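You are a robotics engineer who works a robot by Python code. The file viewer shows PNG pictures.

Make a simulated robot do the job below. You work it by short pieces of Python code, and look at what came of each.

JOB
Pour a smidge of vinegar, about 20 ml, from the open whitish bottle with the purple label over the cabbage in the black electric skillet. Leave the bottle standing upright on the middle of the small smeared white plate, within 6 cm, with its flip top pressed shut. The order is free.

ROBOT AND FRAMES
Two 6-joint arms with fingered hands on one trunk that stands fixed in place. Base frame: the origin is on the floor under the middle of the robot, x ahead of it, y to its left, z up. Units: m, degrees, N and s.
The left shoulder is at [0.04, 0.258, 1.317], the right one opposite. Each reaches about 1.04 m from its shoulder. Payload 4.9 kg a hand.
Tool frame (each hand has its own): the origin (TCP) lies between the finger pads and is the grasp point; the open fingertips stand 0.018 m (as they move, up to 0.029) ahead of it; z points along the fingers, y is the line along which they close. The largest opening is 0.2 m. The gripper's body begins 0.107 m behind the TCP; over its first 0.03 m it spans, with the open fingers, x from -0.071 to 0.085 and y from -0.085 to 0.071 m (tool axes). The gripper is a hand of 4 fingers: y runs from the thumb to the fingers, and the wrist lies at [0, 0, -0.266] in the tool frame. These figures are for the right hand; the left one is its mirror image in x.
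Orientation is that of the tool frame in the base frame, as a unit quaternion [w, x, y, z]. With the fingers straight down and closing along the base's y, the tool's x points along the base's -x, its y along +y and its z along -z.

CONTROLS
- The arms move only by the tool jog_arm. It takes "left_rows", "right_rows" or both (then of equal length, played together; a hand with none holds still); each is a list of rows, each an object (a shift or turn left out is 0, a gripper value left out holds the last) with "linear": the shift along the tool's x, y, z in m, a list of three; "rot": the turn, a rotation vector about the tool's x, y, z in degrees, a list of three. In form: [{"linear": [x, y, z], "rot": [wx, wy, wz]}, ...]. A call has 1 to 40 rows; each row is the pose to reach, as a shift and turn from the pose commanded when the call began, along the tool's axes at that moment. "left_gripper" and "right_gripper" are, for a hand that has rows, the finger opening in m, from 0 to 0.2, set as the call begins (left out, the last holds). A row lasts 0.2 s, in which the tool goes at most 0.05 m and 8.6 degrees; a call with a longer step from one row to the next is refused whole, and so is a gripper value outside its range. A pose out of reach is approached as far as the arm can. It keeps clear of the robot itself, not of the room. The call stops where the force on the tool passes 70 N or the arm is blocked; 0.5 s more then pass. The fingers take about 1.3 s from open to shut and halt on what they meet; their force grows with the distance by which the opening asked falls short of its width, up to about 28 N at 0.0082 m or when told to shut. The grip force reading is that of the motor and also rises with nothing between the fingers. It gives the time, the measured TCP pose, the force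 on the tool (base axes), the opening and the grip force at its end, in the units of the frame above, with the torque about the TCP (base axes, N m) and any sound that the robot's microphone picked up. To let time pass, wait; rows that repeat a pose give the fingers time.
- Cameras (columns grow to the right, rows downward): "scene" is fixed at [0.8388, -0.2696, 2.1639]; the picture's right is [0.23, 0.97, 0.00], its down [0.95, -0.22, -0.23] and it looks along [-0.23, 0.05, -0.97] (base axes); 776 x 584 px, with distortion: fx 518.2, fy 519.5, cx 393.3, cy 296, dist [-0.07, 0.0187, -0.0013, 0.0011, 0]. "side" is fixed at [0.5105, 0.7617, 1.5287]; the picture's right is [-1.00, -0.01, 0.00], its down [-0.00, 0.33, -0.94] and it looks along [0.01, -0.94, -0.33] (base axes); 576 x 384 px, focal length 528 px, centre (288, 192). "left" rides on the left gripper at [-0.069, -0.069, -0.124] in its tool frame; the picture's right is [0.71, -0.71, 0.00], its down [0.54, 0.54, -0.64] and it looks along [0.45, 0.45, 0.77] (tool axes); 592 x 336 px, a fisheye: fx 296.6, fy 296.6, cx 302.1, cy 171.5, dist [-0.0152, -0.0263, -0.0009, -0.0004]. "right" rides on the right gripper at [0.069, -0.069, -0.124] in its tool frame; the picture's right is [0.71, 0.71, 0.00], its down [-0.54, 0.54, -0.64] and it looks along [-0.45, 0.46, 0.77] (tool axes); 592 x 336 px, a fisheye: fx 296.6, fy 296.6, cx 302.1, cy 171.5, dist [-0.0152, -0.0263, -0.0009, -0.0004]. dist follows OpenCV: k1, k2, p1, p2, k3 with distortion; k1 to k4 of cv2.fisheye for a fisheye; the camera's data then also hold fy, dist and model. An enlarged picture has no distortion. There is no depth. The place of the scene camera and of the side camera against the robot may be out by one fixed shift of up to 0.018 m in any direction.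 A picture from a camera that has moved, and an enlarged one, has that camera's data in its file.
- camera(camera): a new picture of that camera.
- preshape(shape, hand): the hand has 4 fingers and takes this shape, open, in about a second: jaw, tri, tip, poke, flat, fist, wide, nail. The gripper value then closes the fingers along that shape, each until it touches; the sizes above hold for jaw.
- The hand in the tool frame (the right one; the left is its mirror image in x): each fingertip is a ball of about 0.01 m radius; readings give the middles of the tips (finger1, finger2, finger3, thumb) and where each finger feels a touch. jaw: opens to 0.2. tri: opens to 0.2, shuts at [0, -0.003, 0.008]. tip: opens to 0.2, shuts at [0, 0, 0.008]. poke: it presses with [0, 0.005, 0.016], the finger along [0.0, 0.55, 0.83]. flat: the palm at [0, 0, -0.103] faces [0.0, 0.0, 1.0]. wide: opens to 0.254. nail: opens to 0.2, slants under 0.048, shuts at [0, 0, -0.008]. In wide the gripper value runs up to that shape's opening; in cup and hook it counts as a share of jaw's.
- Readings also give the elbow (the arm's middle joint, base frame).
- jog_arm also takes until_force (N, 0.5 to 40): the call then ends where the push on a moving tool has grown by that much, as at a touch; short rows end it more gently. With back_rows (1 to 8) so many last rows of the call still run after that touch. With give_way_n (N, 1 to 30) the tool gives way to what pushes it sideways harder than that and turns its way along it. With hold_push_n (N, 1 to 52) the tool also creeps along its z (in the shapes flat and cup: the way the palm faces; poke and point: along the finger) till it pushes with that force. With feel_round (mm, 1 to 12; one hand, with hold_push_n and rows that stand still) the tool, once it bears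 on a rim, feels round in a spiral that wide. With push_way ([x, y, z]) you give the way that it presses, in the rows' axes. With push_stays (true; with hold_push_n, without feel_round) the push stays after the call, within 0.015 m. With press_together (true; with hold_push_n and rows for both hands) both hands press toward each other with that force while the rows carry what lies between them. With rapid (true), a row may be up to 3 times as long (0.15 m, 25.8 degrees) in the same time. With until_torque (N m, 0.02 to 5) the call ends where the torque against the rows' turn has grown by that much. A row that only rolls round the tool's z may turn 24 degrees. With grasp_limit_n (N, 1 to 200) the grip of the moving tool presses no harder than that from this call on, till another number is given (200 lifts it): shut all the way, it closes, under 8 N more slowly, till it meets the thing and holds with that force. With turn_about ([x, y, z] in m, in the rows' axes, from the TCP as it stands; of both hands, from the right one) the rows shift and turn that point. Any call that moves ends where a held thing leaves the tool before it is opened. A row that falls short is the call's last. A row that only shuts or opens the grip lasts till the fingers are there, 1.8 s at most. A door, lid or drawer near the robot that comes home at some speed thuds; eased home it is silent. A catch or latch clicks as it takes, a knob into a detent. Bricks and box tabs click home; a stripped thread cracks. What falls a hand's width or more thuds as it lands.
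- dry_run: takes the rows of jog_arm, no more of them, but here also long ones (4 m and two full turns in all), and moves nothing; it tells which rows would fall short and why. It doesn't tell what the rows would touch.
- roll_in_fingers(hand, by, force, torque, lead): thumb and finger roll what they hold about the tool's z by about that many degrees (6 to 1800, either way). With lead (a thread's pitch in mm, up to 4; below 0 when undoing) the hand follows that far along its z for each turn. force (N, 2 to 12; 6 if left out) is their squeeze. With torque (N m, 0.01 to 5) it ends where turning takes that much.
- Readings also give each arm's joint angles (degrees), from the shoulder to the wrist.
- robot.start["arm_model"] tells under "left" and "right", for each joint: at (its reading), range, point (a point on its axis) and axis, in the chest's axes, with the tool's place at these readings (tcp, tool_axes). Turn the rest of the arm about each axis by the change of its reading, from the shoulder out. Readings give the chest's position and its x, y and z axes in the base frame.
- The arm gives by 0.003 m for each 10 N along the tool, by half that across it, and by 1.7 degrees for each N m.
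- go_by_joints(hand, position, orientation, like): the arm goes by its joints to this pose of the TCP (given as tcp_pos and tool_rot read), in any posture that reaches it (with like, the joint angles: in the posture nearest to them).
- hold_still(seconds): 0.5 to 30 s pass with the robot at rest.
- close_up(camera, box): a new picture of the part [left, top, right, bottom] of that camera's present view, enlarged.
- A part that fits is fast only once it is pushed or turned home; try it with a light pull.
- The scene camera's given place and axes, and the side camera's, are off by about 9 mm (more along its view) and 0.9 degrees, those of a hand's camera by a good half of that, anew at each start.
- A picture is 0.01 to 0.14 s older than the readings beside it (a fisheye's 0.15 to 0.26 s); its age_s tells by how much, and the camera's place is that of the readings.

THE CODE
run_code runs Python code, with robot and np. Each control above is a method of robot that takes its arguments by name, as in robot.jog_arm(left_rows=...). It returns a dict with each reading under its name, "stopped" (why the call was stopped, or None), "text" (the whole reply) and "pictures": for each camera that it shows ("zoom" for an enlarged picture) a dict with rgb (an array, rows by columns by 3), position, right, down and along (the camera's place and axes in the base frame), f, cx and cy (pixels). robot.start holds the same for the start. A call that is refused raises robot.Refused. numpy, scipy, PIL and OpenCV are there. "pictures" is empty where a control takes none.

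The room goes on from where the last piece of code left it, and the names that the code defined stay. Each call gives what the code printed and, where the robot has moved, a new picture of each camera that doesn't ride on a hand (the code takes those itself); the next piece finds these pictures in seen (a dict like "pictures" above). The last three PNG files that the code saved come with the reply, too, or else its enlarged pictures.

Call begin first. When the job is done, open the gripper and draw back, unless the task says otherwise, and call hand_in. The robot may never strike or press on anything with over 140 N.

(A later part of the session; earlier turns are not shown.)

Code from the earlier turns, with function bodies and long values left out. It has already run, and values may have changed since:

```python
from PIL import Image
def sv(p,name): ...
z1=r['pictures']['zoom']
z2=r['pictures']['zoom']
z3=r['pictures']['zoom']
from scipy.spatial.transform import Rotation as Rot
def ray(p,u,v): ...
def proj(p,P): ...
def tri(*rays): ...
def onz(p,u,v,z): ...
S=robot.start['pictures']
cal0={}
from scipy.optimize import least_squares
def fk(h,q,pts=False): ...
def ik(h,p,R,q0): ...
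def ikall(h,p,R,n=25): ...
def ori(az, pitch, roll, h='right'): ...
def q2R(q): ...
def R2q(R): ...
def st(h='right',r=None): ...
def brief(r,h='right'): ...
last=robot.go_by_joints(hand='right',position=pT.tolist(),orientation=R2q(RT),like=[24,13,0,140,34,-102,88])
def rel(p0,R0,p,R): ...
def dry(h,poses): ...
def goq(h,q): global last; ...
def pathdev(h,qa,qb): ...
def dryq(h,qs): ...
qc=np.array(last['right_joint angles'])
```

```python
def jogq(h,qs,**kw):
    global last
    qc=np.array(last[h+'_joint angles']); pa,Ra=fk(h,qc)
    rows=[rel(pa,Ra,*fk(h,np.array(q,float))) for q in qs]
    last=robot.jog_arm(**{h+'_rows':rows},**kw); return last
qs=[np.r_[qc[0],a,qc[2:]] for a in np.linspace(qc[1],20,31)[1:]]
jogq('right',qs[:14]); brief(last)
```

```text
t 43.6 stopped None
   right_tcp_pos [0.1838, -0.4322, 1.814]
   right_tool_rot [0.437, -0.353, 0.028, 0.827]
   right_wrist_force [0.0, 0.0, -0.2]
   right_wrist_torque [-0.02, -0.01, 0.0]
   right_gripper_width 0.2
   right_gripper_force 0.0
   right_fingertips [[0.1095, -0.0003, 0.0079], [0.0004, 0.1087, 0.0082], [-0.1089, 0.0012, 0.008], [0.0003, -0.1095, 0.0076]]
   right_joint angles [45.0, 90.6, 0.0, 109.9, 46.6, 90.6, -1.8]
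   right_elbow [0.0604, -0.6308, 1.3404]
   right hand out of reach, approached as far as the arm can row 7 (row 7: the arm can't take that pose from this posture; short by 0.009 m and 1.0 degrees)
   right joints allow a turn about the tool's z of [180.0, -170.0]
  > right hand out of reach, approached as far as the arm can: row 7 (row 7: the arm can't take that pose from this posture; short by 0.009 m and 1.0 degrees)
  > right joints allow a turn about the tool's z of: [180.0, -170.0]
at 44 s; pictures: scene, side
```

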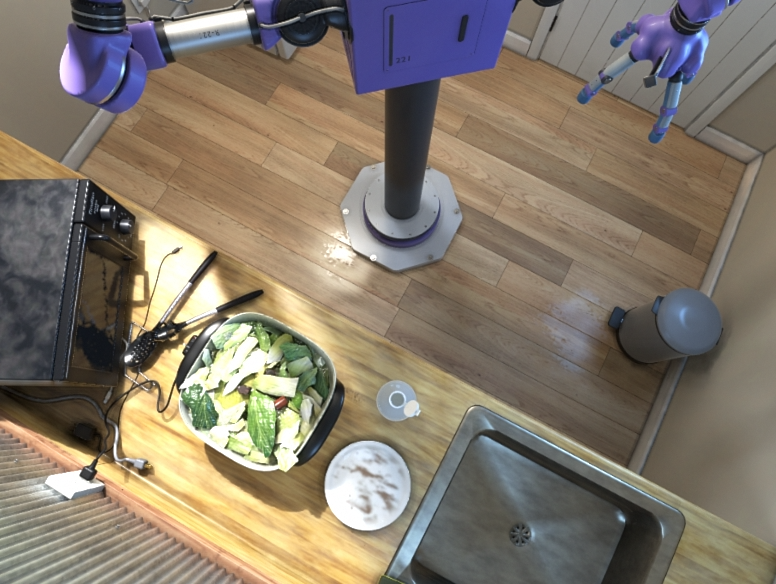

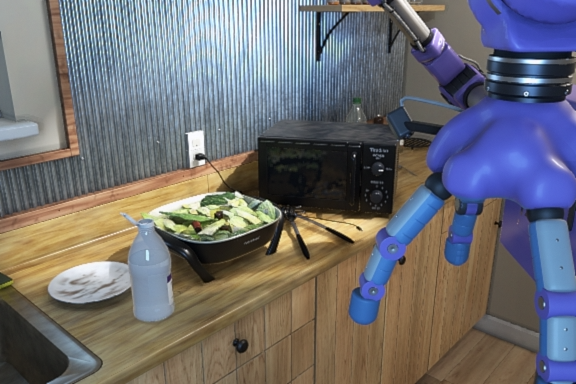

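```python
qc=np.array(last['right_joint angles'])
qs=[np.r_[qc[0],a,qc[2:]] for a in np.linspace(qc[1],70,11)[1:]]
print(dryq('right',qs))
qs2=[np.r_[qc[0],a,qc[2:]] for a in np.linspace(qc[1],20,30)[1:]]
print(dryq('right',qs2))
jogq('right',qs); brief(last)
```

```text
every row is in reach
every row is in reach
t 46.0 stopped None
   right_tcp_pos [0.2392, -0.5099, 1.7585]
   right_tool_rot [0.369, -0.294, -0.121, 0.873]
   right_wrist_force [-0.6, -0.8, 0.2]
   right_wrist_torque [0.01, 0.01, -0.01]
   right_gripper_width 0.2
   right_gripper_force 0.1
   right_fingertips [[0.1095, -0.0003, 0.0079], [0.0004, 0.1087, 0.0082], [-0.1089, 0.0012, 0.008], [0.0003, -0.1095, 0.0076]]
   right_joint angles [45.0, 70.1, 0.0, 109.7, 46.7, 90.4, -1.4]
   right_elbow [0.1549, -0.6093, 1.2499]
   right joints allow a turn about the tool's z of [170.0, -170.0]
  > right joints allow a turn about the tool's z of: [170.0, -170.0]
at 46 s; pictures: scene, side
```

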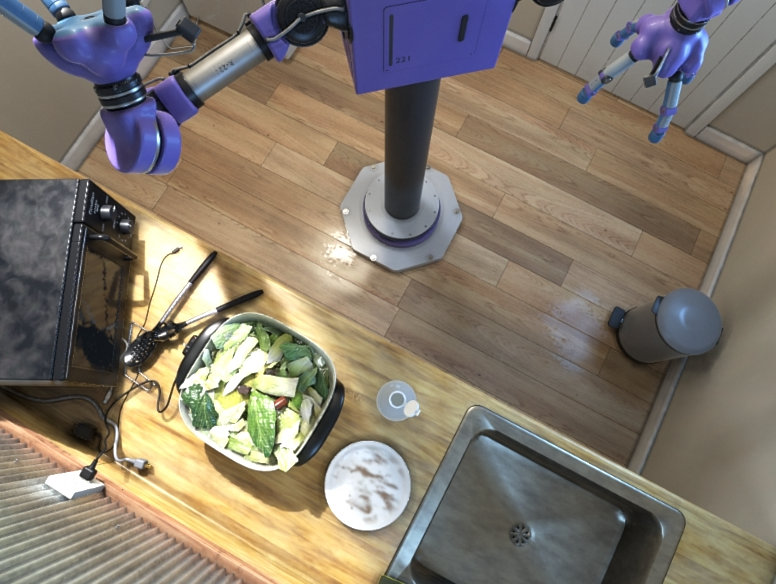

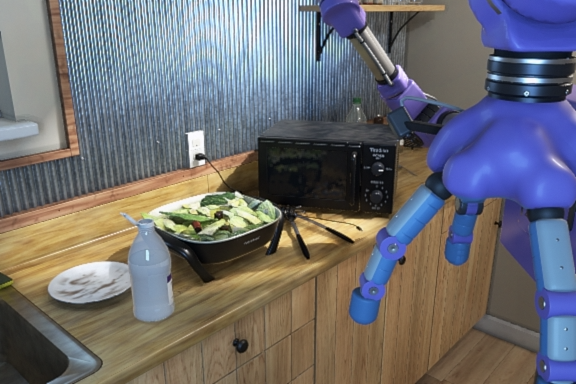

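```python
qc=np.array(last['right_joint angles'])
pV=np.array([.70,-.27,1.28]); RV=ori(-20,10,-90)
qV,e=ik('right',pV,RV,[24,13,0,130,130,90,-130]); print(qV.round(1),e)
for s in np.linspace(0,1,9):
    p,R,P=fk('right',qc+(qV-qc)*s,True); print('   tcp',p,'wrist',P[5],'elbow',P[3])
print(dryq('right',[qc+(qV-qc)*s for s in np.linspace(0,1,41)[1:]]))
```

```text
[  24.6  -23.     0.   123.8  123.9   76.  -157.8] 0.006033339749207716
   tcp [ 0.2402 -0.5103  1.7604] wrist [ 0.4003 -0.5119  1.5484] elbow [ 0.1525 -0.6089  1.2509]
   tcp [ 0.3105 -0.5615  1.7164] wrist [ 0.4369 -0.4781  1.4981] elbow [ 0.1955 -0.576   1.1957]
   tcp [ 0.3899 -0.5932  1.6547] wrist [ 0.4632 -0.4378  1.4521] elbow [ 0.2285 -0.5301  1.1427]
   tcp [ 0.4713 -0.5992  1.58  ] wrist [ 0.4797 -0.3934  1.4121] elbow [ 0.2507 -0.473   1.0951]
   tcp [ 0.5473 -0.5768  1.499 ] wrist [ 0.4872 -0.3473  1.3793] elbow [ 0.2617 -0.4071  1.0554]
   tcp [ 0.6116 -0.527   1.4205] wrist [ 0.487  -0.3018  1.3545] elbow [ 0.2622 -0.335   1.0263]
   tcp [ 0.6597 -0.4544  1.3532] wrist [ 0.4805 -0.259   1.3378] elbow [ 0.253  -0.2597  1.0098]
   tcp [ 0.6897 -0.367   1.3047] wrist [ 0.4693 -0.2205  1.3287] elbow [ 0.2358 -0.1844  1.0071]
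   tcp [ 0.7021 -0.2746  1.28  ] wrist [ 0.4553 -0.1879  1.3266] elbow [ 0.2125 -0.1121  1.019 ]
right hand would fall short: row 36, 37, 38, 39, 40 (row 36: the arm would meet the robot's body; short by 0.021 m and 4.0 degrees; no clear posture reaches the last pose from here; it does with the tool turned by [5.0, 9.0, 10.0] degrees about the base axes)
at 46 s; pictures: scene, side
```

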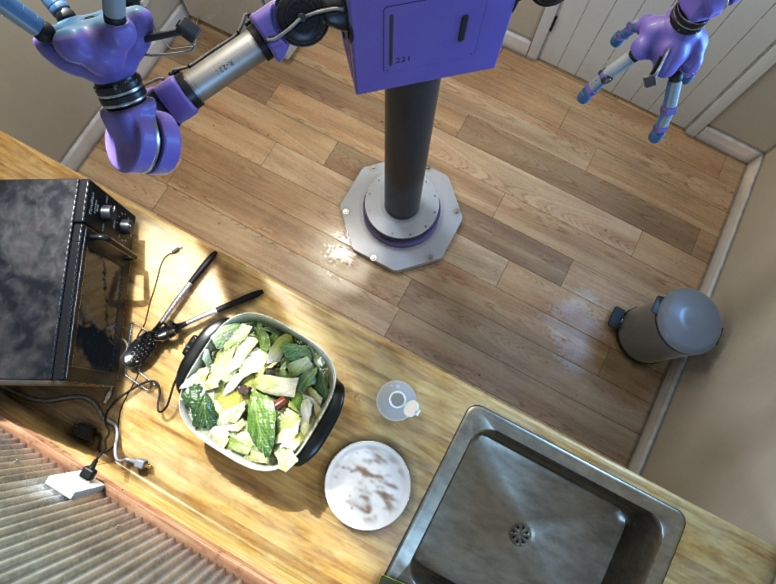

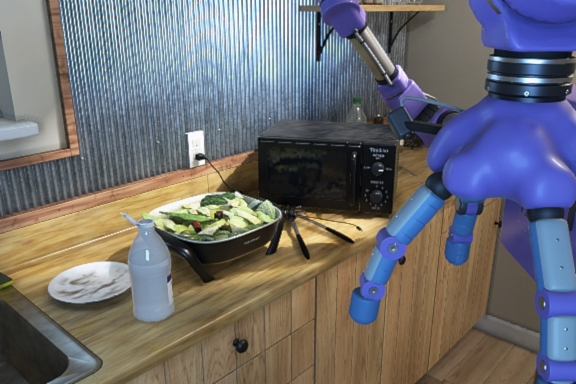

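```python
pV=np.array([.78,-.28,1.28]); RV=ori(-5,15,-90)
qV,e=ik('right',pV,RV,[24,13,0,130,130,90,-130]); print(qV.round(1),e)
qs=[qc+(qV-qc)*s for s in np.linspace(0,1,41)[1:]]
t=dryq('right',qs); print(t)
if 'every row' in t:
    jogq('right',qs); brief(last)
    c1=robot.camera(camera='right')['pictures']['right']; sv(c1,'a.png')
```

```text
[  35.3   -0.1    0.   112.   149.9   86.  -157.2] 2.162866390581847e-11
every row is in reach
t 54.6 stopped None
   right_tcp_pos [0.7802, -0.2774, 1.2818]
   right_tool_rot [0.258, 0.746, 0.27, 0.552]
   right_wrist_force [-0.8, 0.6, 0.5]
   right_wrist_torque [0.0, -0.02, -0.01]
   right_gripper_width 0.2
   right_gripper_force 0.0
   right_fingertips [[0.1095, -0.0003, 0.0079], [0.0004, 0.1087, 0.0082], [-0.1089, 0.0012, 0.008], [0.0003, -0.1095, 0.0076]]
   right_joint angles [35.4, -0.8, 0.0, 112.2, 149.3, 86.2, -157.5]
   right_elbow [0.2828, -0.252, 1.0317]
   right joints allow a turn about the tool's z of [330.0, -10.0]
  > right joints allow a turn about the tool's z of: [330.0, -10.0]
at 55 s; pictures: scene, side, a.png
```

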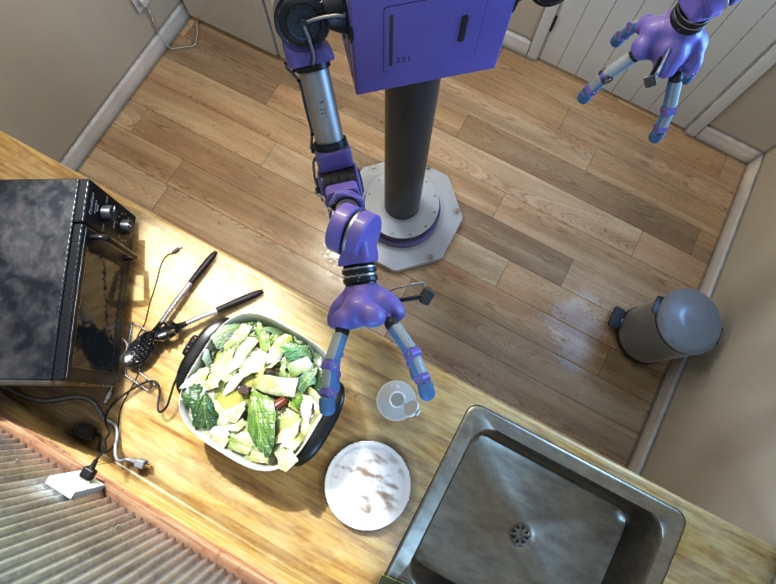

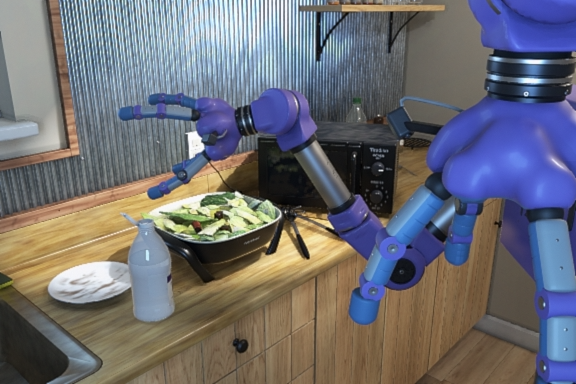

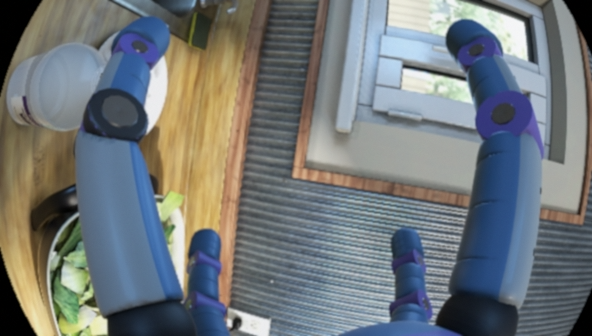

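```python
from PIL import ImageDraw
def tips(h='right',r=None):
    r=r or last; p,R=st(h,r); return np.array(r[h+'_fingertips'])@R.T+p
def zoom(cam,box): return robot.close_up(camera=cam,box=[int(b) for b in box])['pictures']['zoom']
def ov(p,pts,name,rad=0.01,scale=1,lines=None,col=(255,0,0)):
    im=Image.fromarray(p['rgb'].astype('uint8')); im=im.resize((int(im.width*scale),int(im.height*scale)),Image.LANCZOS); d=ImageDraw.Draw(im)
    if len(pts):
      for P,(u,v) in zip(np.atleast_2d(pts),(proj(p,pts)+.5)*scale-.5):
        r_=rad*p['f']/np.linalg.norm(P-p['position'])*scale; d.ellipse([u-r_,v-r_,u+r_,v+r_],outline=col); d.point((u,v),fill=col)
    for L in (lines or []): d.line([tuple(x) for x in (proj(p,L)+.5)*scale-.5],fill=(255,255,0))
    im.save(name)
T1=tips(); print(T1)
k1=zoom('scene',[305,335,445,440]); k2=zoom('side',[100,80,280,210])
ov(k1,T1,'a.png'); ov(k2,T1,'b.png',scale=1.5); print(proj(k1,T1),proj(k2,T1)*1.5)
```

```text
[[ 0.8146 -0.2026  1.3544]
 [ 0.801  -0.3562  1.3542]
 [ 0.7613 -0.3538  1.2061]
 [ 0.7747 -0.1989  1.2053]]
[[703.9247 325.764 ]
 [155.3333 404.5711]
 [189.6522 293.2606]
 [653.0166 226.2872]] [[159.1865 128.8397]
 [283.0377  71.7625]
 [385.8065 371.7382]
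 [282.2843 472.3086]]
at 55 s; pictures: a.png, b.png
```

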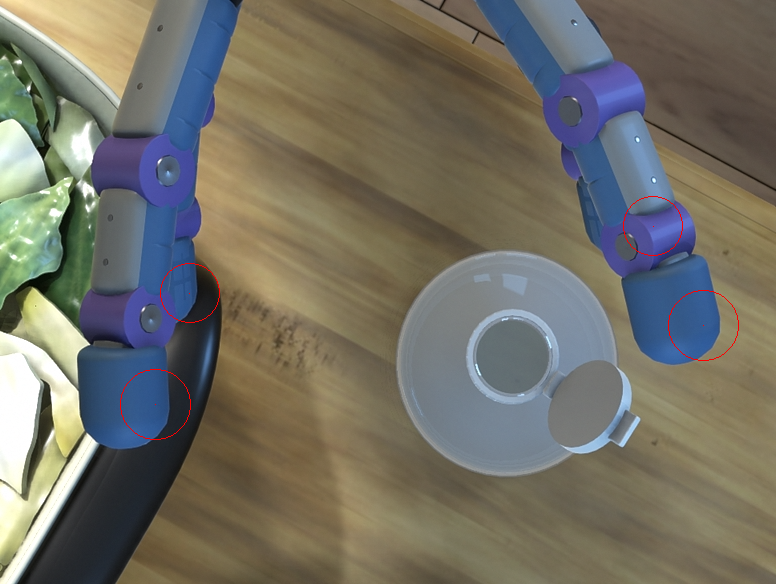

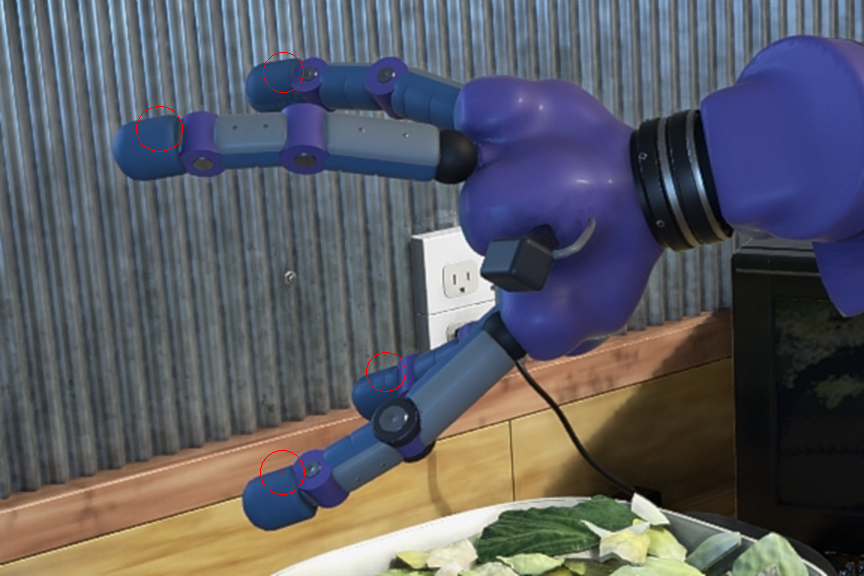

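```python
T0r=tips('right',robot.start); T0l=tips('left',robot.start)
OBS={'scene':[(k1,T1[0],(674,327)),(k1,T1[1],(124,412)),
              (cal0['sr'],T0r[1],(617,307)),(cal0['sr'],T0r[2],(326,510)),(cal0['sr'],T0r[3],(130,251)),
              (cal0['sl'],T0l[3],(148,375)),(cal0['sl'],T0l[0],(438,526)),(cal0['sl'],T0l[2],(287,145))],
     'side':[(k2,T1[0],(138/1.5,150/1.5)),(k2,T1[1],(267/1.5,87/1.5)),(k2,T1[2],(373/1.5,394/1.5)),(k2,T1[3],(266/1.5,502/1.5)),
             (cal0['dr'],T0r[2],(108,241)),(cal0['dr'],T0r[1],(243,293)),(cal0['dr'],T0r[3],(334,220)),
             (S['side'],T0l[0],(364,310))]}
COR={'scene':np.zeros(6),'side':np.zeros(6)}
def fix(p,cam,x=None):
    x=COR[cam] if x is None else x; Rc=Rot.from_rotvec(x[3:]).as_matrix(); q=dict(p)
    q['position']=np.array(p['position'])+x[:3]
    for k in('right','down','along'): q[k]=Rc@np.array(p[k])
    return q
PAIRS=[((z1,(371,320)),(z2,(248,73))),((z1,(512,408)),(z2,(182,50))),((z3,(336,256)),(z2,(386,78)))]
def calib():
    def f(x):
        X={'scene':x[:6],'side':x[6:]}; res=[]
        for cam in X:
            for p,P,uv in OBS[cam]:
                o,d=ray(fix(p,cam,X[cam]),*uv); res+=list(np.cross(P-o,d)/0.0015)
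            res+=list(X[cam][:3]/0.009)+list(X[cam][3:]/np.radians(.7))
        for (pa,ua),(pb,ub) in PAIRS:
            o1,d1=ray(fix(pa,'scene',X['scene']),*ua);o2,d2=ray(fix(pb,'side',X['side']),*ub); n=np.cross(d1,d2); res.append((o1-o2)@n/np.linalg.norm(n)/0.001)
        return np.array(res)
    s=least_squares(f,np.zeros(12),diff_step=None,x_scale=0.01); COR['scene']=s.x[:6];COR['side']=s.x[6:]
    print('cor',s.x,'rms',np.sqrt(np.mean(s.fun**2)),'max',np.abs(s.fun).max())
calib()
def T2(pa,ua,pb,ub): return tri(ray(fix(pa,'scene'),*ua),ray(fix(pb,'side'),*ub))
print('mouth',T2(z1,(371,320),z2,(248,73)))
print('tab',T2(z1,(512,408),z2,(182,50)))
print('base',T2(z1,(360,329),z2,(271,320)))
print('plate',T2(S['scene'],(367,485),S['side'],(92,281)))
k3=zoom('side',[110,205,200,270]); sv(k3,'a.png')
k4=zoom('side',[70,205,250,325]); Image.fromarray(k4['rgb']).resize((1152,768),Image.LANCZOS).save('b.png')
```

```text
cor [-0.0089 -0.0034  0.0167  0.0157 -0.0115 -0.0069 -0.0097 -0.0002  0.0067 -0.0016 -0.0044 -0.0007] rms 0.9554057911269497 max 2.453377163109708
mouth (array([ 0.8055, -0.2394,  1.1256]), [0.0001, 0.0001])
tab (array([ 0.8412, -0.2054,  1.1574]), [0.0002, 0.0002])
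base (array([ 0.8044, -0.237 ,  0.9152]), [0.0015, 0.0015])
plate (array([ 0.9761, -0.3461,  0.9305]), [0.0025, 0.0025])
at 55 s; pictures: a.png, b.png
```

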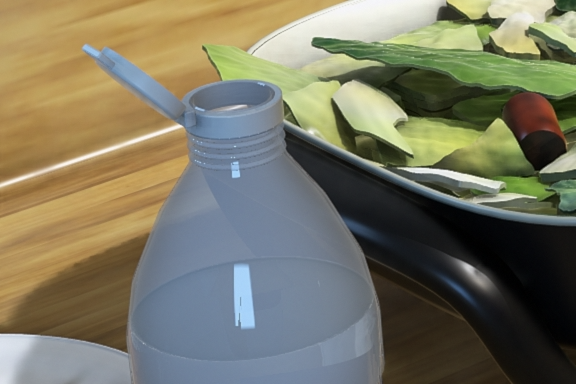

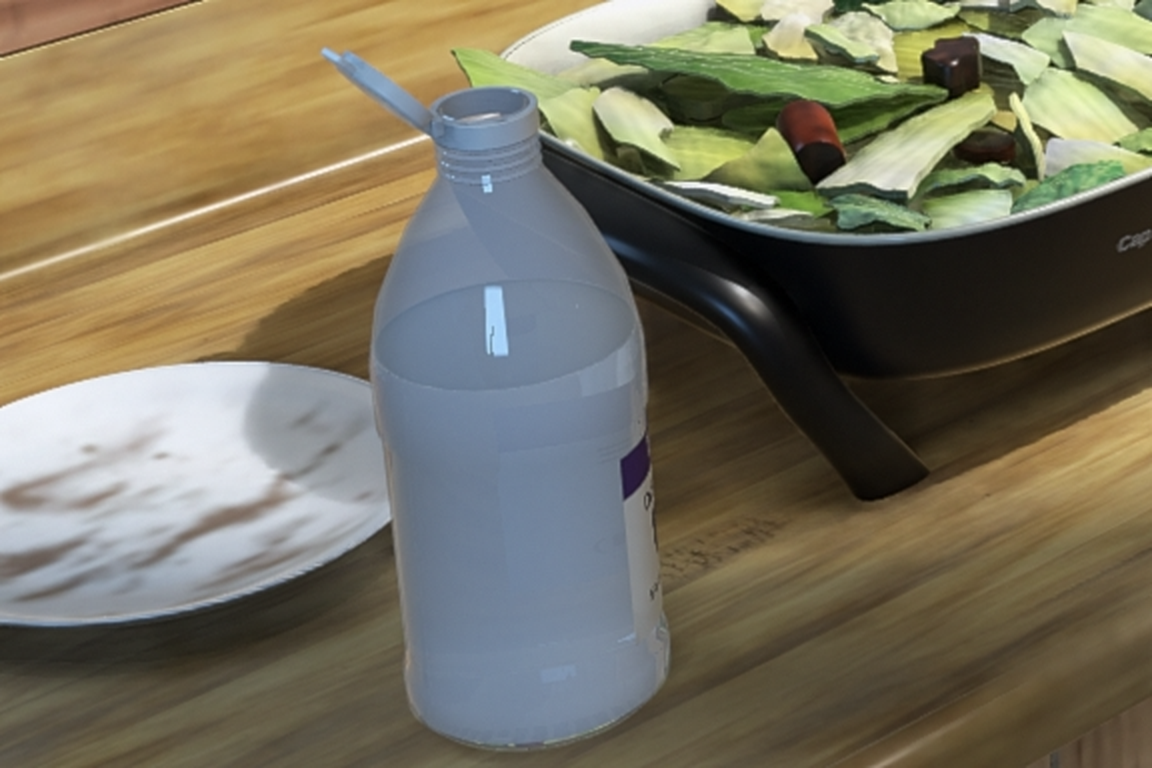

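```python
B0=np.array([0.8052,-0.2390])
def circ(c,r,z,n=48): a=np.linspace(0,2*np.pi,n+1); return np.c_[c[0]+r*np.cos(a),c[1]+r*np.sin(a),np.full(n+1,z)]
K4=fix(k4,'side')
# silhouette points (2x picture): radius = closest distance of the ray to the axis
def sil(p,u,v,c):
    o,d=ray(p,u,v); t=-((o[:2]-c)@d[:2])/(d[:2]@d[:2]); P=o+t*d; return round(np.linalg.norm(P[:2]-c),4),round(P[2],4)
for l,r_ in [((432,110),(537,103)),((437,165),(541,160)),((420,205),(570,195)),((398,245),(598,230)),((380,290),(625,270)),((371,345),(641,320)),((372,390),(647,370)),((380,440),(648,415)),((388,480),(650,450)),((397,560),(657,540)),((404,640),(666,610)),((406,690),(670,660))]:
    print(sil(K4,l[0]/2,l[1]/2,B0),sil(K4,r_[0]/2,r_[1]/2,B0))
ov(K4,[],'a.png',scale=2,lines=[circ(B0,.0178,1.1256),circ(B0,.046,1.04),circ(B0,.041,.914)])
Z3=fix(z3,'scene')
for nm,uv,z in [('rim',(450,205),1.01),('rim',(400,125),1.01),('rim',(270,70),1.01),('rim',(113,260),1.01),('rim',(290,405),1.01),('rim',(360,380),1.01),('handle',(467,240),.98),('handle',(425,335),1.0),('handle',(372,393),.98),('leaf',(345,405),1.03),('center',(282,238),1.01),('plate',(516,435),.93),('plateL',(425,440),.93),('plateR',(607,430),.93)]:
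    print(nm,onz(Z3,*uv,z))
print('foot',onz(K4,930/2,478/2,.914),onz(K4,862/2,500/2,.914))
print('rim near',tri(ray(Z3,449,205),ray(K4,850/2,240/2)))
```

```text
(np.float64(0.0156), np.float64(1.1265)) (np.float64(0.0169), np.float64(1.1251))
(np.float64(0.0159), np.float64(1.1075)) (np.float64(0.0165), np.float64(1.1052))
(np.float64(0.0224), np.float64(1.0944)) (np.float64(0.0245), np.float64(1.092))
(np.float64(0.0305), np.float64(1.0816)) (np.float64(0.0324), np.float64(1.0786))
(np.float64(0.0375), np.float64(1.0668)) (np.float64(0.0399), np.float64(1.0635))
(np.float64(0.0422), np.float64(1.048)) (np.float64(0.0436), np.float64(1.0449))
(np.float64(0.0435), np.float64(1.032)) (np.float64(0.0442), np.float64(1.0265))
(np.float64(0.0428), np.float64(1.0136)) (np.float64(0.0432), np.float64(1.0099))
(np.float64(0.0417), np.float64(0.9987)) (np.float64(0.0429), np.float64(0.9968))
(np.float64(0.0418), np.float64(0.9689)) (np.float64(0.0427), np.float64(0.9626))
(np.float64(0.0424), np.float64(0.9387)) (np.float64(0.0437), np.float64(0.9355))
(np.float64(0.0436), np.float64(0.9197)) (np.float64(0.0436), np.float64(0.9159))
rim [ 0.7242 -0.3576  1.01  ]
rim [ 0.6278 -0.3922  1.01  ]
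rim [ 0.5359 -0.5179  1.01  ]
rim [ 0.6983 -0.7122  1.01  ]
rim [ 0.8841 -0.5583  1.01  ]
rim [ 0.8768 -0.4845  1.01  ]
handle [ 0.7625 -0.3497  0.98  ]
handle [ 0.8489 -0.4118  1.    ]
handle [ 0.8938 -0.4802  0.98  ]
leaf [ 0.8961 -0.5     1.03  ]
center [ 0.7169 -0.5369  1.01  ]
plate [ 0.9759 -0.3454  0.93  ]
plateL [ 0.9577 -0.4425  0.93  ]
plateR [ 0.9942 -0.2479  0.93  ]
foot [ 0.6922 -0.383   0.914 ] [ 0.7154 -0.3659  0.914 ]
rim near (array([ 0.7189, -0.3592,  1.0228]), [0.0063, 0.0063])
at 55 s; pictures: a.png
```

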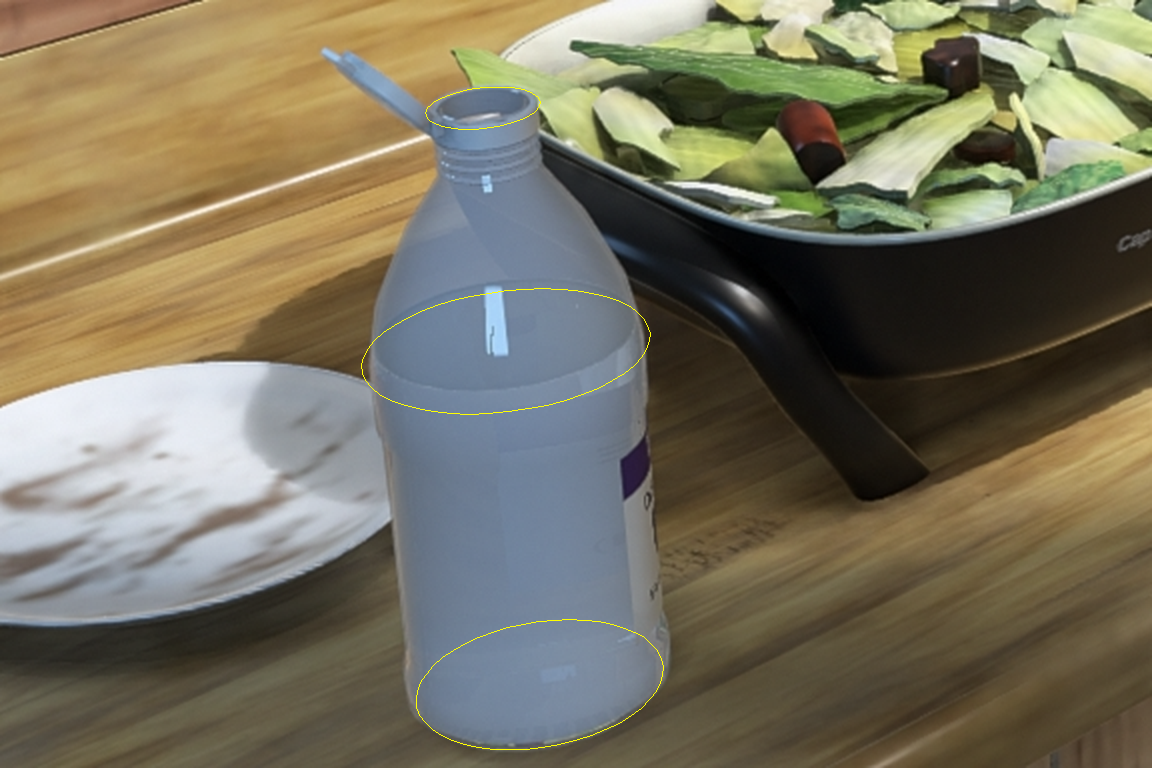

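```python
from scipy.spatial.transform import Slerp
def interp(p0,R0,wps,v=0.02,w=4.0):
    out=[];pa,Ra=p0,R0
    for p,R in wps:
        p=np.array(p,float); rv=Rot.from_matrix(Ra.T@R).as_rotvec()
        n=max(1,int(np.ceil(max(np.linalg.norm(p-pa)/v,np.degrees(np.linalg.norm(rv))/w))))
        for i in range(1,n+1): out.append((pa+(p-pa)*i/n,Ra@Rot.from_rotvec(rv*i/n).as_matrix()))
        pa,Ra=p,R
    return out
def play(poses,h='right',grip=None,check=True,**kw):
    global last
    p0,R0=st(h); rows=[rel(p0,R0,p,R) for p,R in poses]; assert len(rows)<=40,len(rows)
    if check:
        t=robot.dry_run(**{h+'_rows':rows})['text'].split('\n')[0]
        if 'every row' not in t: raise RuntimeError(t)
    if grip is not None: kw[h+'_gripper']=grip
    last=robot.jog_arm(**{h+'_rows':rows},**kw); return last
def move(wps,h='right',v=0.02,w=4.0,**kw):
    p0,R0=st(h); return play(interp(p0,R0,wps,v,w),h,**kw)
RG=ori(0,10,-90); PG=np.array([B0[0],B0[1],1.002])-0.003*RG[:,2]
PP=PG-0.10*RG[:,2]
qq=np.array(last['right_joint angles'])
for p in [PP+[0,0,.15],PP,PG]:
    qq,e=ik('right',p,RG,qq); print(qq.round(0),e,fk('right',qq,True)[2][3])
move([(PP+[0,0,.2],RG),(PP+[0,0,.05],RG)],grip=0.165); brief(last)
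T2_=tips(); print(T2_)
k5=zoom('scene',[320,320,450,430]); k6=zoom('side',[100,170,340,330])
ov(fix(k5,'scene'),T2_,'a.png'); ov(fix(k6,'side'),T2_,'b.png',scale=1.5)
c2=robot.camera(camera='right')['pictures']['right']; ov(c2,[],'c.png',scale=1.5,lines=[circ(B0,.0165,1.1256),circ(B0,.043,1.046),circ(B0,.041,.914)])
```

```text
[  10.   -6.    0.  125.  160.   64. -157.] 2.7555815503815372e-11 [ 0.1379 -0.2172  0.9585]
[  -1.   -7.    0.  114.  164.   39. -147.] 0.011915805092244982 [ 0.0641 -0.2105  0.9468]
[  12.   -5.    0.   95.  164.   32. -141.] 0.010025024675326767 [ 0.1518 -0.228   0.9615]
t 58.1 stopped None
   right_tcp_pos [0.7054, -0.2379, 1.0687]
   right_tool_rot [0.252, 0.711, 0.286, 0.591]
   right_wrist_force [-0.1, -0.1, -0.6]
   right_wrist_torque [0.01, -0.01, -0.02]
   right_gripper_width 0.1628
   right_gripper_force 0.1
   right_fingertips [[0.0924, 0.0003, 0.0083], [0.0, 0.0915, 0.0079], [-0.0916, 0.0002, 0.0093], [-0.0004, -0.0922, 0.0083]]
   right_joint angles [1.5, -6.7, 0.0, 118.3, 164.1, 46.4, -150.7]
   right_elbow [0.0818, -0.2116, 0.9467]
   right joints allow a turn about the tool's z of [0.0, 0.0]
  > right joints allow a turn about the tool's z of: [0.0, 0.0]
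[[ 0.7263 -0.1732  1.1318]
 [ 0.7231 -0.303   1.131 ]
 [ 0.7019 -0.3028  1.0034]
 [ 0.7035 -0.1729  1.0028]]
at 58 s; pictures: scene, side, a.png, b.png, c.png
```

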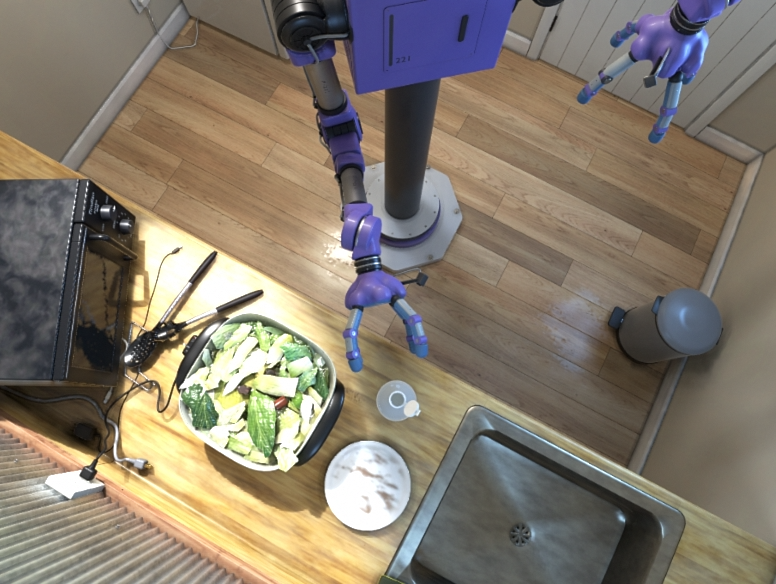

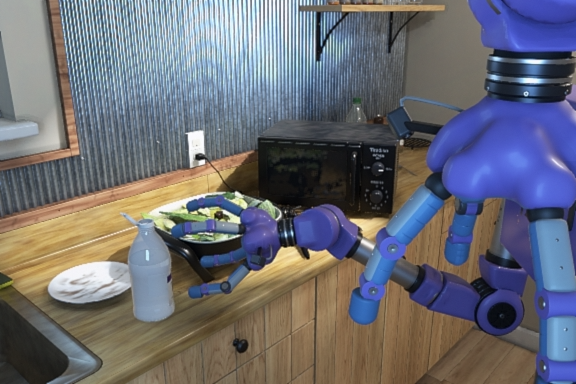

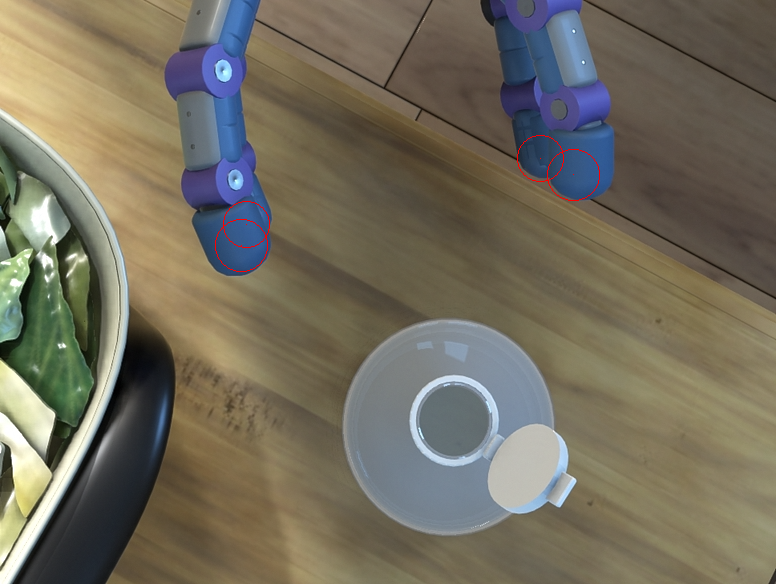

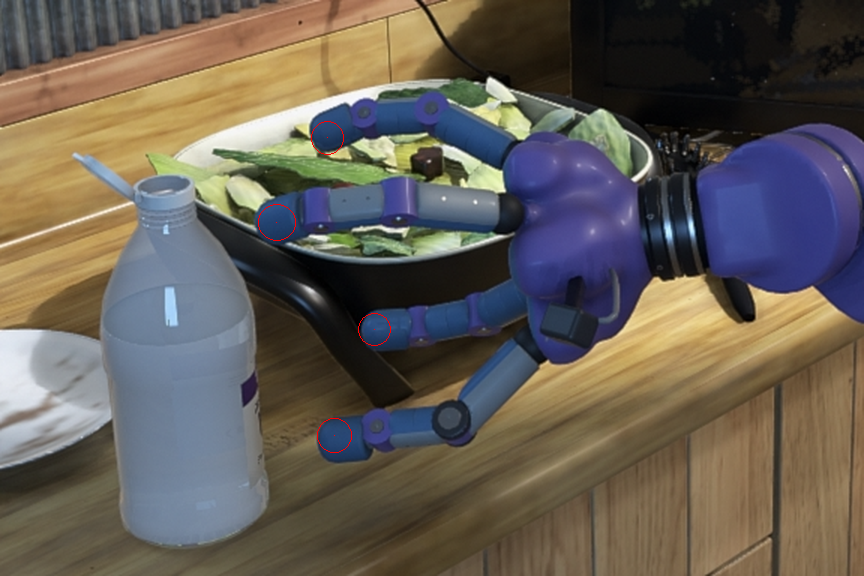

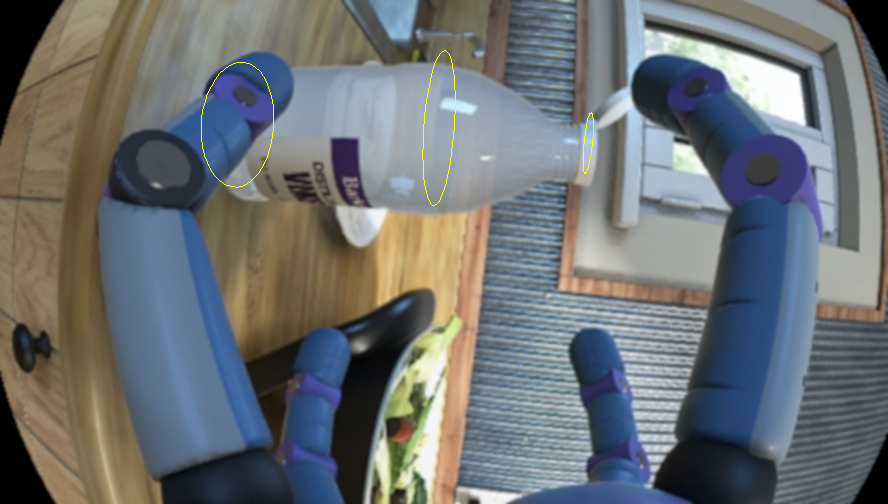

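```python
ov(c2,T2_,'c.png',scale=2,lines=[circ(B0,.0165,1.1256),circ(B0,.043,1.046),circ(B0,.041,.914)])
qq0=np.array(last['right_joint angles'])
for az in [-3,-5,-7,-10,-13]:
    R=ori(az,10,-90); P=np.array([B0[0],B0[1],1.002])-0.003*R[:,2]
    a=P-0.07*R[:,2]+[0,0,.05]; b=P-0.05*R[:,2]
    print(az,[ik('right',p,R,[10,-5,0,100,150,40,-130])[0].round(0) for p in (a,b,P,P+[0,0,.18])])
    p0,R0=st(); ps=interp(p0,R0,[(a,R),(b,R),(P,R),(P+[0,0,.18],R)])
    print('    ',len(ps),dry('right',ps).split('\n')[0])
```

```text
-3 [array([   5.,   -8.,    0.,  113.,  160.,   44., -147.]), array([   5.,   -7.,    0.,  105.,  162.,   35., -142.]), array([  12.,   -5.,    0.,   95.,  161.,   32., -138.]), array([  24.,   -7.,    0.,  107.,  155.,   60., -151.])]
     17 every row is in reach
-5 [array([   5.,  -11.,    0.,  113.,  156.,   44., -146.]), array([   5.,   -9.,    0.,  104.,  157.,   35., -139.]), array([  13.,   -6.,    0.,   95.,  156.,   32., -134.]), array([  24.,   -8.,    0.,  107.,  152.,   59., -149.])]
     17 right hand would fall short: row 2 (row 2: the arm would meet the robot's body; short by 0.004 m and 0.0 degrees; another posture of the arm reaches the last pose)
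-7 [array([   5.,  -14.,    0.,  112.,  152.,   43., -144.]), array([   6.,  -11.,    0.,  104.,  151.,   34., -136.]), array([  13.,   -8.,    0.,   94.,  150.,   32., -130.]), array([  24.,  -10.,    0.,  107.,  148.,   59., -148.])]
     17 right hand would fall short: row 2, 3, 4, 5, 6 (row 2: the arm would meet the robot's body; short by 0.014 m and 3.0 degrees; another posture of the arm reaches the last pose)
-10 [array([   6.,  -17.,    0.,  111.,  145.,   42., -141.]), array([   6.,  -14.,    0.,  103.,  143.,   34., -131.]), array([  13.,  -10.,    0.,   94.,  142.,   33., -124.]), array([  24.,  -13.,    0.,  106.,  142.,   58., -145.])]
     18 right hand would fall short: row 2, 3, 4, 5, 6, 7, 8, 9, 10, 11, 12, 13, 14, 15, 16, 17, 18 (row 2: the arm would meet the robot's body; short by 0.01 m and 3.0 degrees; no clear posture reaches the last pose from here; it does with the tool turned by [3.0, 10.0, 10.0] degrees about the base axes)
-13 [array([   6.,  -21.,    0.,  110.,  138.,   41., -137.]), array([   6.,  -16.,    0.,  102.,  135.,   34., -125.]), array([  13.,  -12.,    0.,   93.,  134.,   33., -118.]), array([  24.,  -15.,    0.,  105.,  136.,   58., -142.])]
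     18 right hand would fall short: row 2, 3, 4, 5, 6, 7, 8, 9, 10, 11, 12, 13, 14, 15, 16, 17, 18 (row 2: the arm would meet the robot's body; short by 0.014 m and 5.0 degrees; no clear posture reaches the last pose from here; it does with the tool turned by [4.0, 10.0, 10.0] degrees about the base axes)
at 58 s; pictures: scene, side, c.png
```

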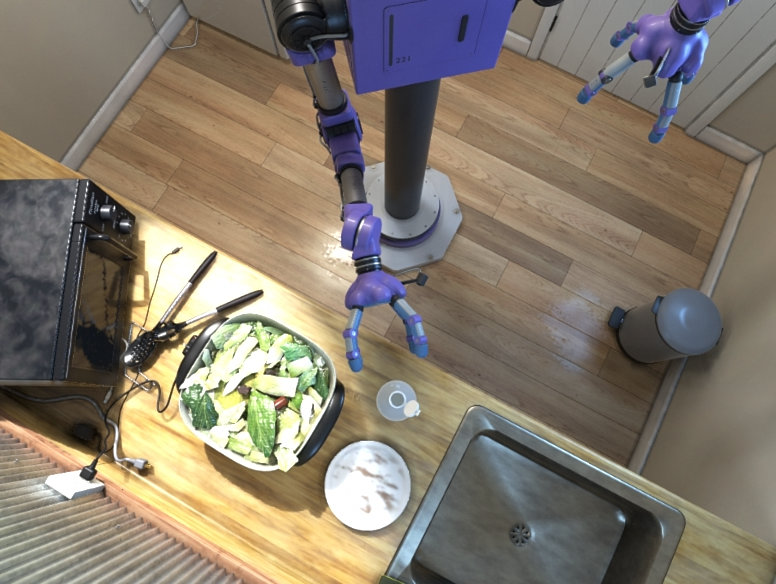

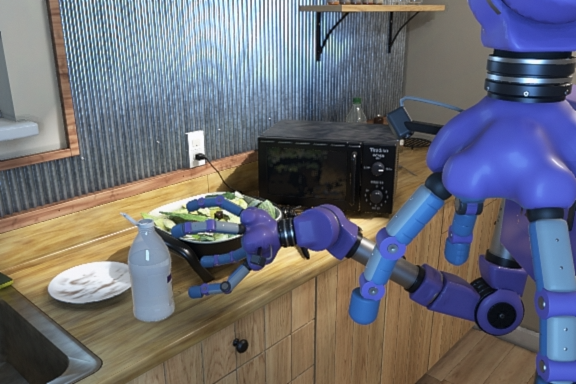

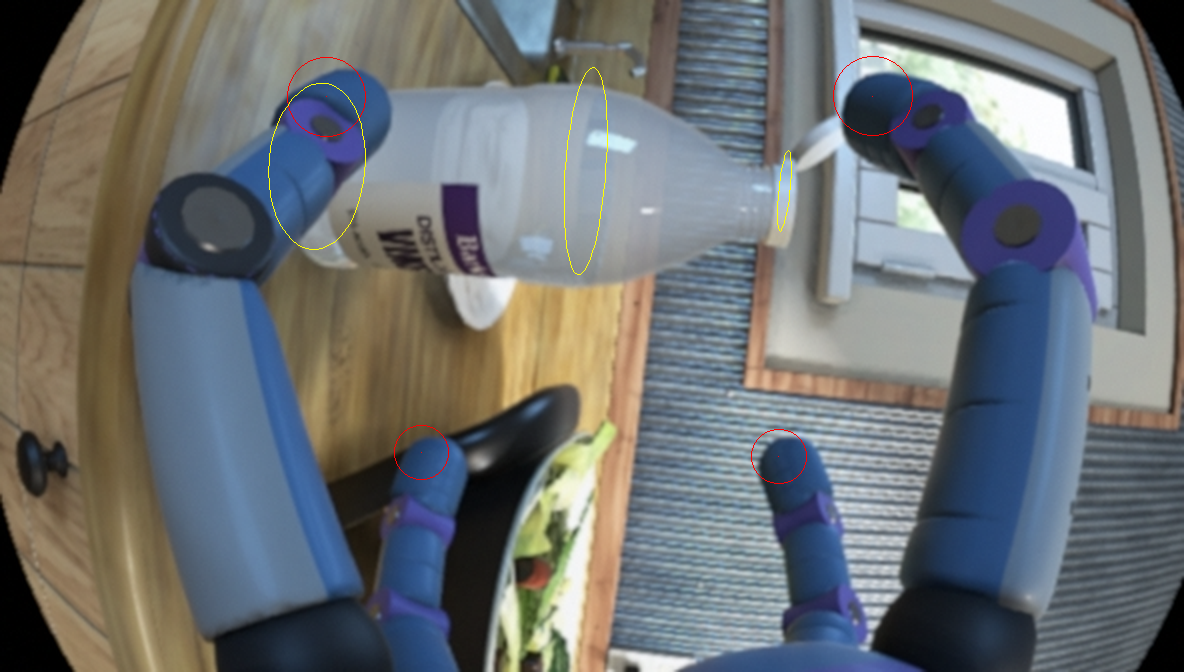

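```python
rimuv=[(449,205),(444,178),(428,150),(400,126),(350,98),(300,75),(268,70),(240,74),(215,90),(170,140),(125,215),(113,255),(118,290),(140,322),(200,367),(265,399),(300,405),(335,398),(365,372),(400,320),(435,260),(447,228),(449,205)]
kk=fix(zoom('side',[120,170,300,290]),'side')
ov(fix(S['side'],'side'),[],'tmp.png')
RIM=lambda h:np.array([onz(Z3,u,v,h) for u,v in rimuv])
ov(fix(z2,'side'),[],'a.png',scale=2,lines=[RIM(1.015),RIM(1.03)])
print('leaf tip',T2(z3,(345,405),z2,(235,50)),'green leaf',T2(z3,(303,374),z2,(287,46)),T2(z3,(275,231),z2,(447,66)),'dark',T2(z3,(253,231),z2,(449,48)))
# liquid model
zz=np.array([.9155,.92,.935,.96,1.0,1.012,1.03,1.046,1.065,1.08,1.093,1.106,1.1256])-.914
rr=np.array([.039,.0425,.042,.0413,.0413,.042,.0428,.042,.0378,.0306,.0226,.0148,.0135])
hs=np.linspace(zz[0],zz[-1],600); rs=np.interp(hs,zz,rr); dh=hs[1]-hs[0]
def vol(theta,head=0):
    t=np.radians(theta); # liquid where h*cos - x*sin < lip level
    x0=(hs*np.cos(t)-(hs[-1]*np.cos(t)-rs[-1]*np.sin(t))-head)/np.sin(t); c=np.clip(x0/rs,-1,1)
    return np.sum(rs**2*(np.arccos(c)-c*np.sqrt(1-c*c)))*dh*1e6
V0=np.sum(np.pi*rs[hs<.132]**2)*dh*1e6; print('V0',V0,'cap',np.sum(np.pi*rs**2)*dh*1e6)
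print([(t,round(vol(t))) for t in range(56,84,2)])
def pourpose(lip,az,th,Mt):
    ax=np.array([np.cos(np.radians(az)),np.sin(np.radians(az)),0]); R=Rot.from_rotvec(ax*np.radians(th)).as_matrix()@ori(az,10,-90)
    return np.array(lip)-R@Mt,R
Mt=RG.T@(np.array([B0[0],B0[1]-.014,1.1256])-PG)
for az in [-15,-25,-35]:
    qq=np.array([20,5,0,105,140,55,-140.])
    for th in [0,30,55,70,80]:
        p,R=pourpose([.725,-.52,1.16+max(0,70-th)*.002],az,th,Mt); qq,e=ik('right',p,R,qq); print(az,th,p,qq.round(0),round(e,4))
for az in [-20,-25,-28]:
    qq=np.array([45,0,0,45,110,30,-90.])
    for z in [1.1,1.008]:
        qq,e=ik('right',np.array([.974,-.344,z]),ori(az,10,-90),qq); print('plate',az,z,qq.round(0),round(e,4))
```

```text
leaf tip (array([ 0.8947, -0.4976,  1.0431]), [0.0007, 0.0007]) green leaf (array([ 0.856 , -0.5352,  1.0325]), [0.0009, 0.0009]) (array([ 0.7054, -0.5439,  1.0078]), [0.0024, 0.0024]) dark (array([ 0.7034, -0.5629,  1.0196]), [0.0003, 0.0003])
V0 717.3266001634782 cap 922.9472062319854
[(56, 892), (58, 884), (60, 875), (62, 863), (64, 850), (66, 834), (68, 815), (70, 792), (72, 764), (74, 728), (76, 682), (78, 628), (80, 569), (82, 508)]
-15 0 [ 0.7258 -0.5057  1.1769] [  10.   43.    0.  114.  164.   58. -108.] 0.016
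-15 30 [ 0.7412 -0.4481  1.1404] [ 10.  31.   0. 113. 164.  51. -85.] 0.0145
-15 55 [ 0.7503 -0.4141  1.1309] [  9.  25.   0. 111. 164.  44. -63.] 0.0156
-15 70 [ 0.7533 -0.4029  1.1311] [  9.  23.   0. 111. 164.  40. -47.] 0.0154
-15 80 [ 0.7541 -0.3998  1.1524] [ 10.  23.   0. 112. 164.  40. -37.] 0.0162
-25 0 [ 0.7282 -0.5061  1.1769] [  15.   34.    0.  113.  153.   68. -114.] 0.0
-25 30 [ 0.7535 -0.452   1.1404] [ 14.  23.   0. 110. 152.  58. -88.] 0.0
-25 55 [ 0.7683 -0.4201  1.1309] [ 14.  18.   0. 107. 152.  49. -63.] 0.0
-25 70 [ 0.7732 -0.4096  1.1311] [ 14.  16.   0. 107. 152.  45. -47.] 0.0
-25 80 [ 0.7746 -0.4067  1.1524] [ 15.  16.   0. 107. 152.  45. -38.] 0.0
-35 0 [ 0.7306 -0.5068  1.1769] [  20.   22.    0.  110.  135.   75. -118.] 0.0
-35 30 [ 0.7648 -0.458   1.1404] [ 19.  13.   0. 105. 135.  63. -86.] 0.0
-35 55 [ 0.785  -0.4291  1.1309] [ 19.   9.   0. 102. 134.  54. -58.] 0.0
-35 70 [ 0.7917 -0.4196  1.1311] [ 19.   8.   0. 101. 133.  49. -41.] 0.0
-35 80 [ 0.7935 -0.417   1.1524] [ 20.   8.   0. 101. 133.  49. -32.] 0.0
plate -20 1.1 [  47.   -0.    0.   57.  129.   36. -103.] 0.0
plate -20 1.008 [ 46.  -0.   0.  45. 112.  26. -79.] 0.0
plate -25 1.1 [ 49.  -2.   0.  53. 117.  40. -95.] 0.0
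plate -25 1.008 [ 48.  -2.   0.  41. 100.  32. -70.] 0.0
plate -28 1.1 [ 50.  -3.   0.  51. 111.  42. -90.] 0.0
plate -28 1.008 [ 50.  -3.   0.  37.  94.  36. -66.] 0.0
at 58 s; pictures: tmp.png, a.png
```

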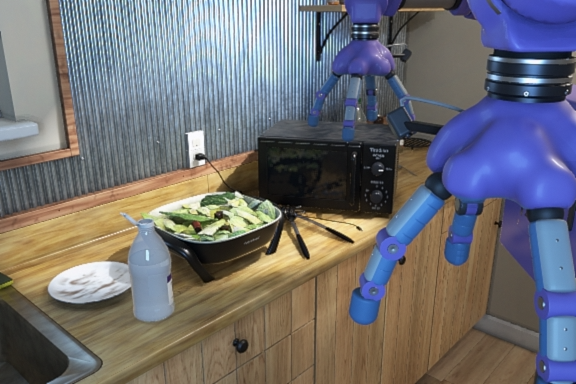

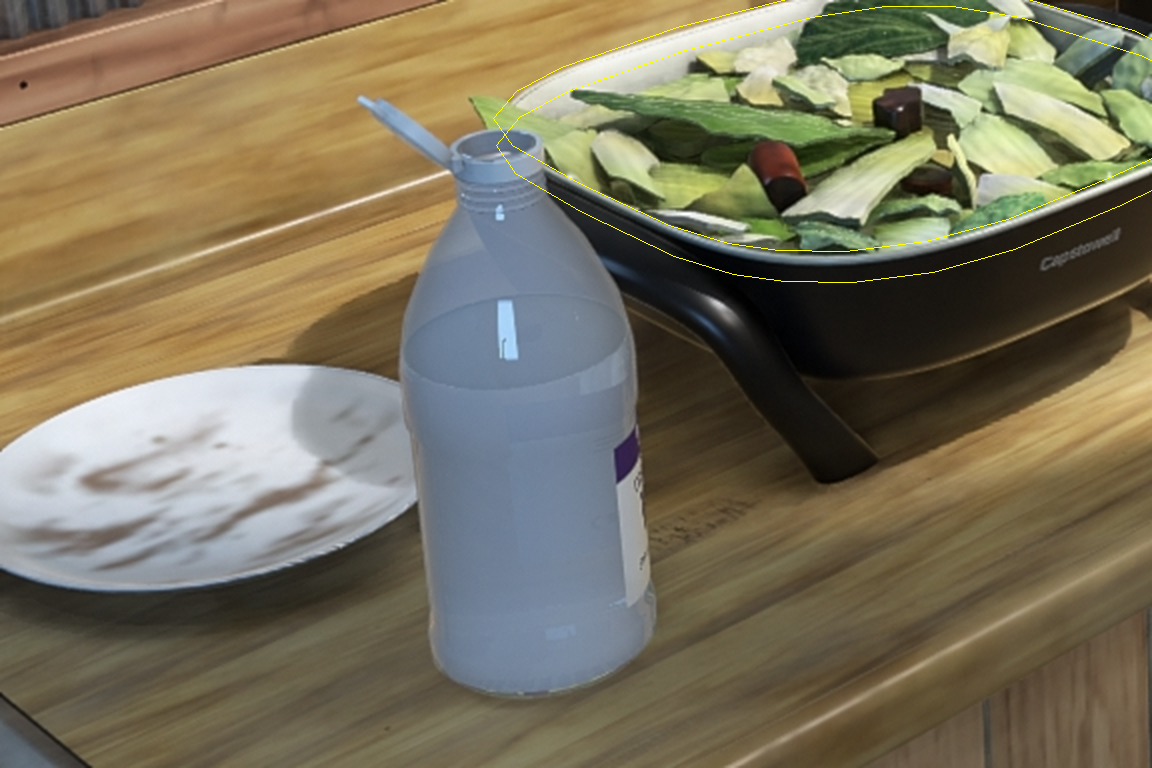

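```python
r=robot.hold_still(seconds=8); last=r; print(r['right_mean force'] if 'right_mean force' in r else r['text'])
RG=ori(-4,10,-90); PG=np.array([B0[0],B0[1],1.003])-0.003*RG[:,2]
move([(PG-0.085*RG[:,2]+[0,0,.05],RG),(PG-0.05*RG[:,2]+[0,0,.01],RG)],v=0.008,w=1.5,grip=0.165,until_force=6); brief(last)
if last['stopped'] is None:
    move([(PG,RG)],v=0.005,until_force=4); brief(last)
T3=tips(); print(T3)
k5=zoom('scene',[330,340,460,440]); k6=zoom('side',[90,195,290,335])
ov(fix(k5,'scene'),T3,'a.png'); ov(fix(k6,'side'),T3,'b.png',scale=1.5)
```

```text
[-0.06, 0.03, -0.1]
t 69.5 stopped None
   right_tcp_pos [0.7519, -0.2356, 1.0223]
   right_tool_rot [0.258, 0.712, 0.275, 0.592]
   right_wrist_force [0.1, -0.3, -0.4]
   right_wrist_torque [-0.02, 0.01, 0.01]
   right_gripper_width 0.1628
   right_gripper_force 0.0
   right_fingertips [[0.0924, 0.0003, 0.0083], [0.0, 0.0915, 0.0079], [-0.0916, 0.0002, 0.0093], [-0.0004, -0.0922, 0.0083]]
   right_joint angles [5.6, -6.6, 0.0, 106.0, 162.6, 36.1, -143.0]
   right_elbow [0.1087, -0.2168, 0.9508]
   right joints allow a turn about the tool's z of [310.0, -30.0]
  > right joints allow a turn about the tool's z of: [310.0, -30.0]
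t 72.1 stopped None
   right_tcp_pos [0.8036, -0.2385, 1.0038]
   right_tool_rot [0.267, 0.718, 0.27, 0.583]
   right_wrist_force [0.7, -1.0, 0.8]
   right_wrist_torque [0.01, 0.0, 0.0]
   right_gripper_width 0.1628
   right_gripper_force 0.0
   right_fingertips [[0.0924, 0.0003, 0.0083], [0.0, 0.0915, 0.0079], [-0.0916, 0.0002, 0.0093], [-0.0004, -0.0922, 0.0083]]
   right_joint angles [12.6, -5.8, 0.0, 95.0, 158.3, 32.4, -136.2]
   right_elbow [0.1505, -0.22, 0.9594]
   right joints allow a turn about the tool's z of [300.0, -30.0]
  > right joints allow a turn about the tool's z of: [300.0, -30.0]
[[ 0.8279 -0.1747  1.0666]
 [ 0.8183 -0.3041  1.0663]
 [ 0.7968 -0.3033  0.9388]
 [ 0.8046 -0.1737  0.9376]]
at 72 s; pictures: scene, side, a.png, b.png
```

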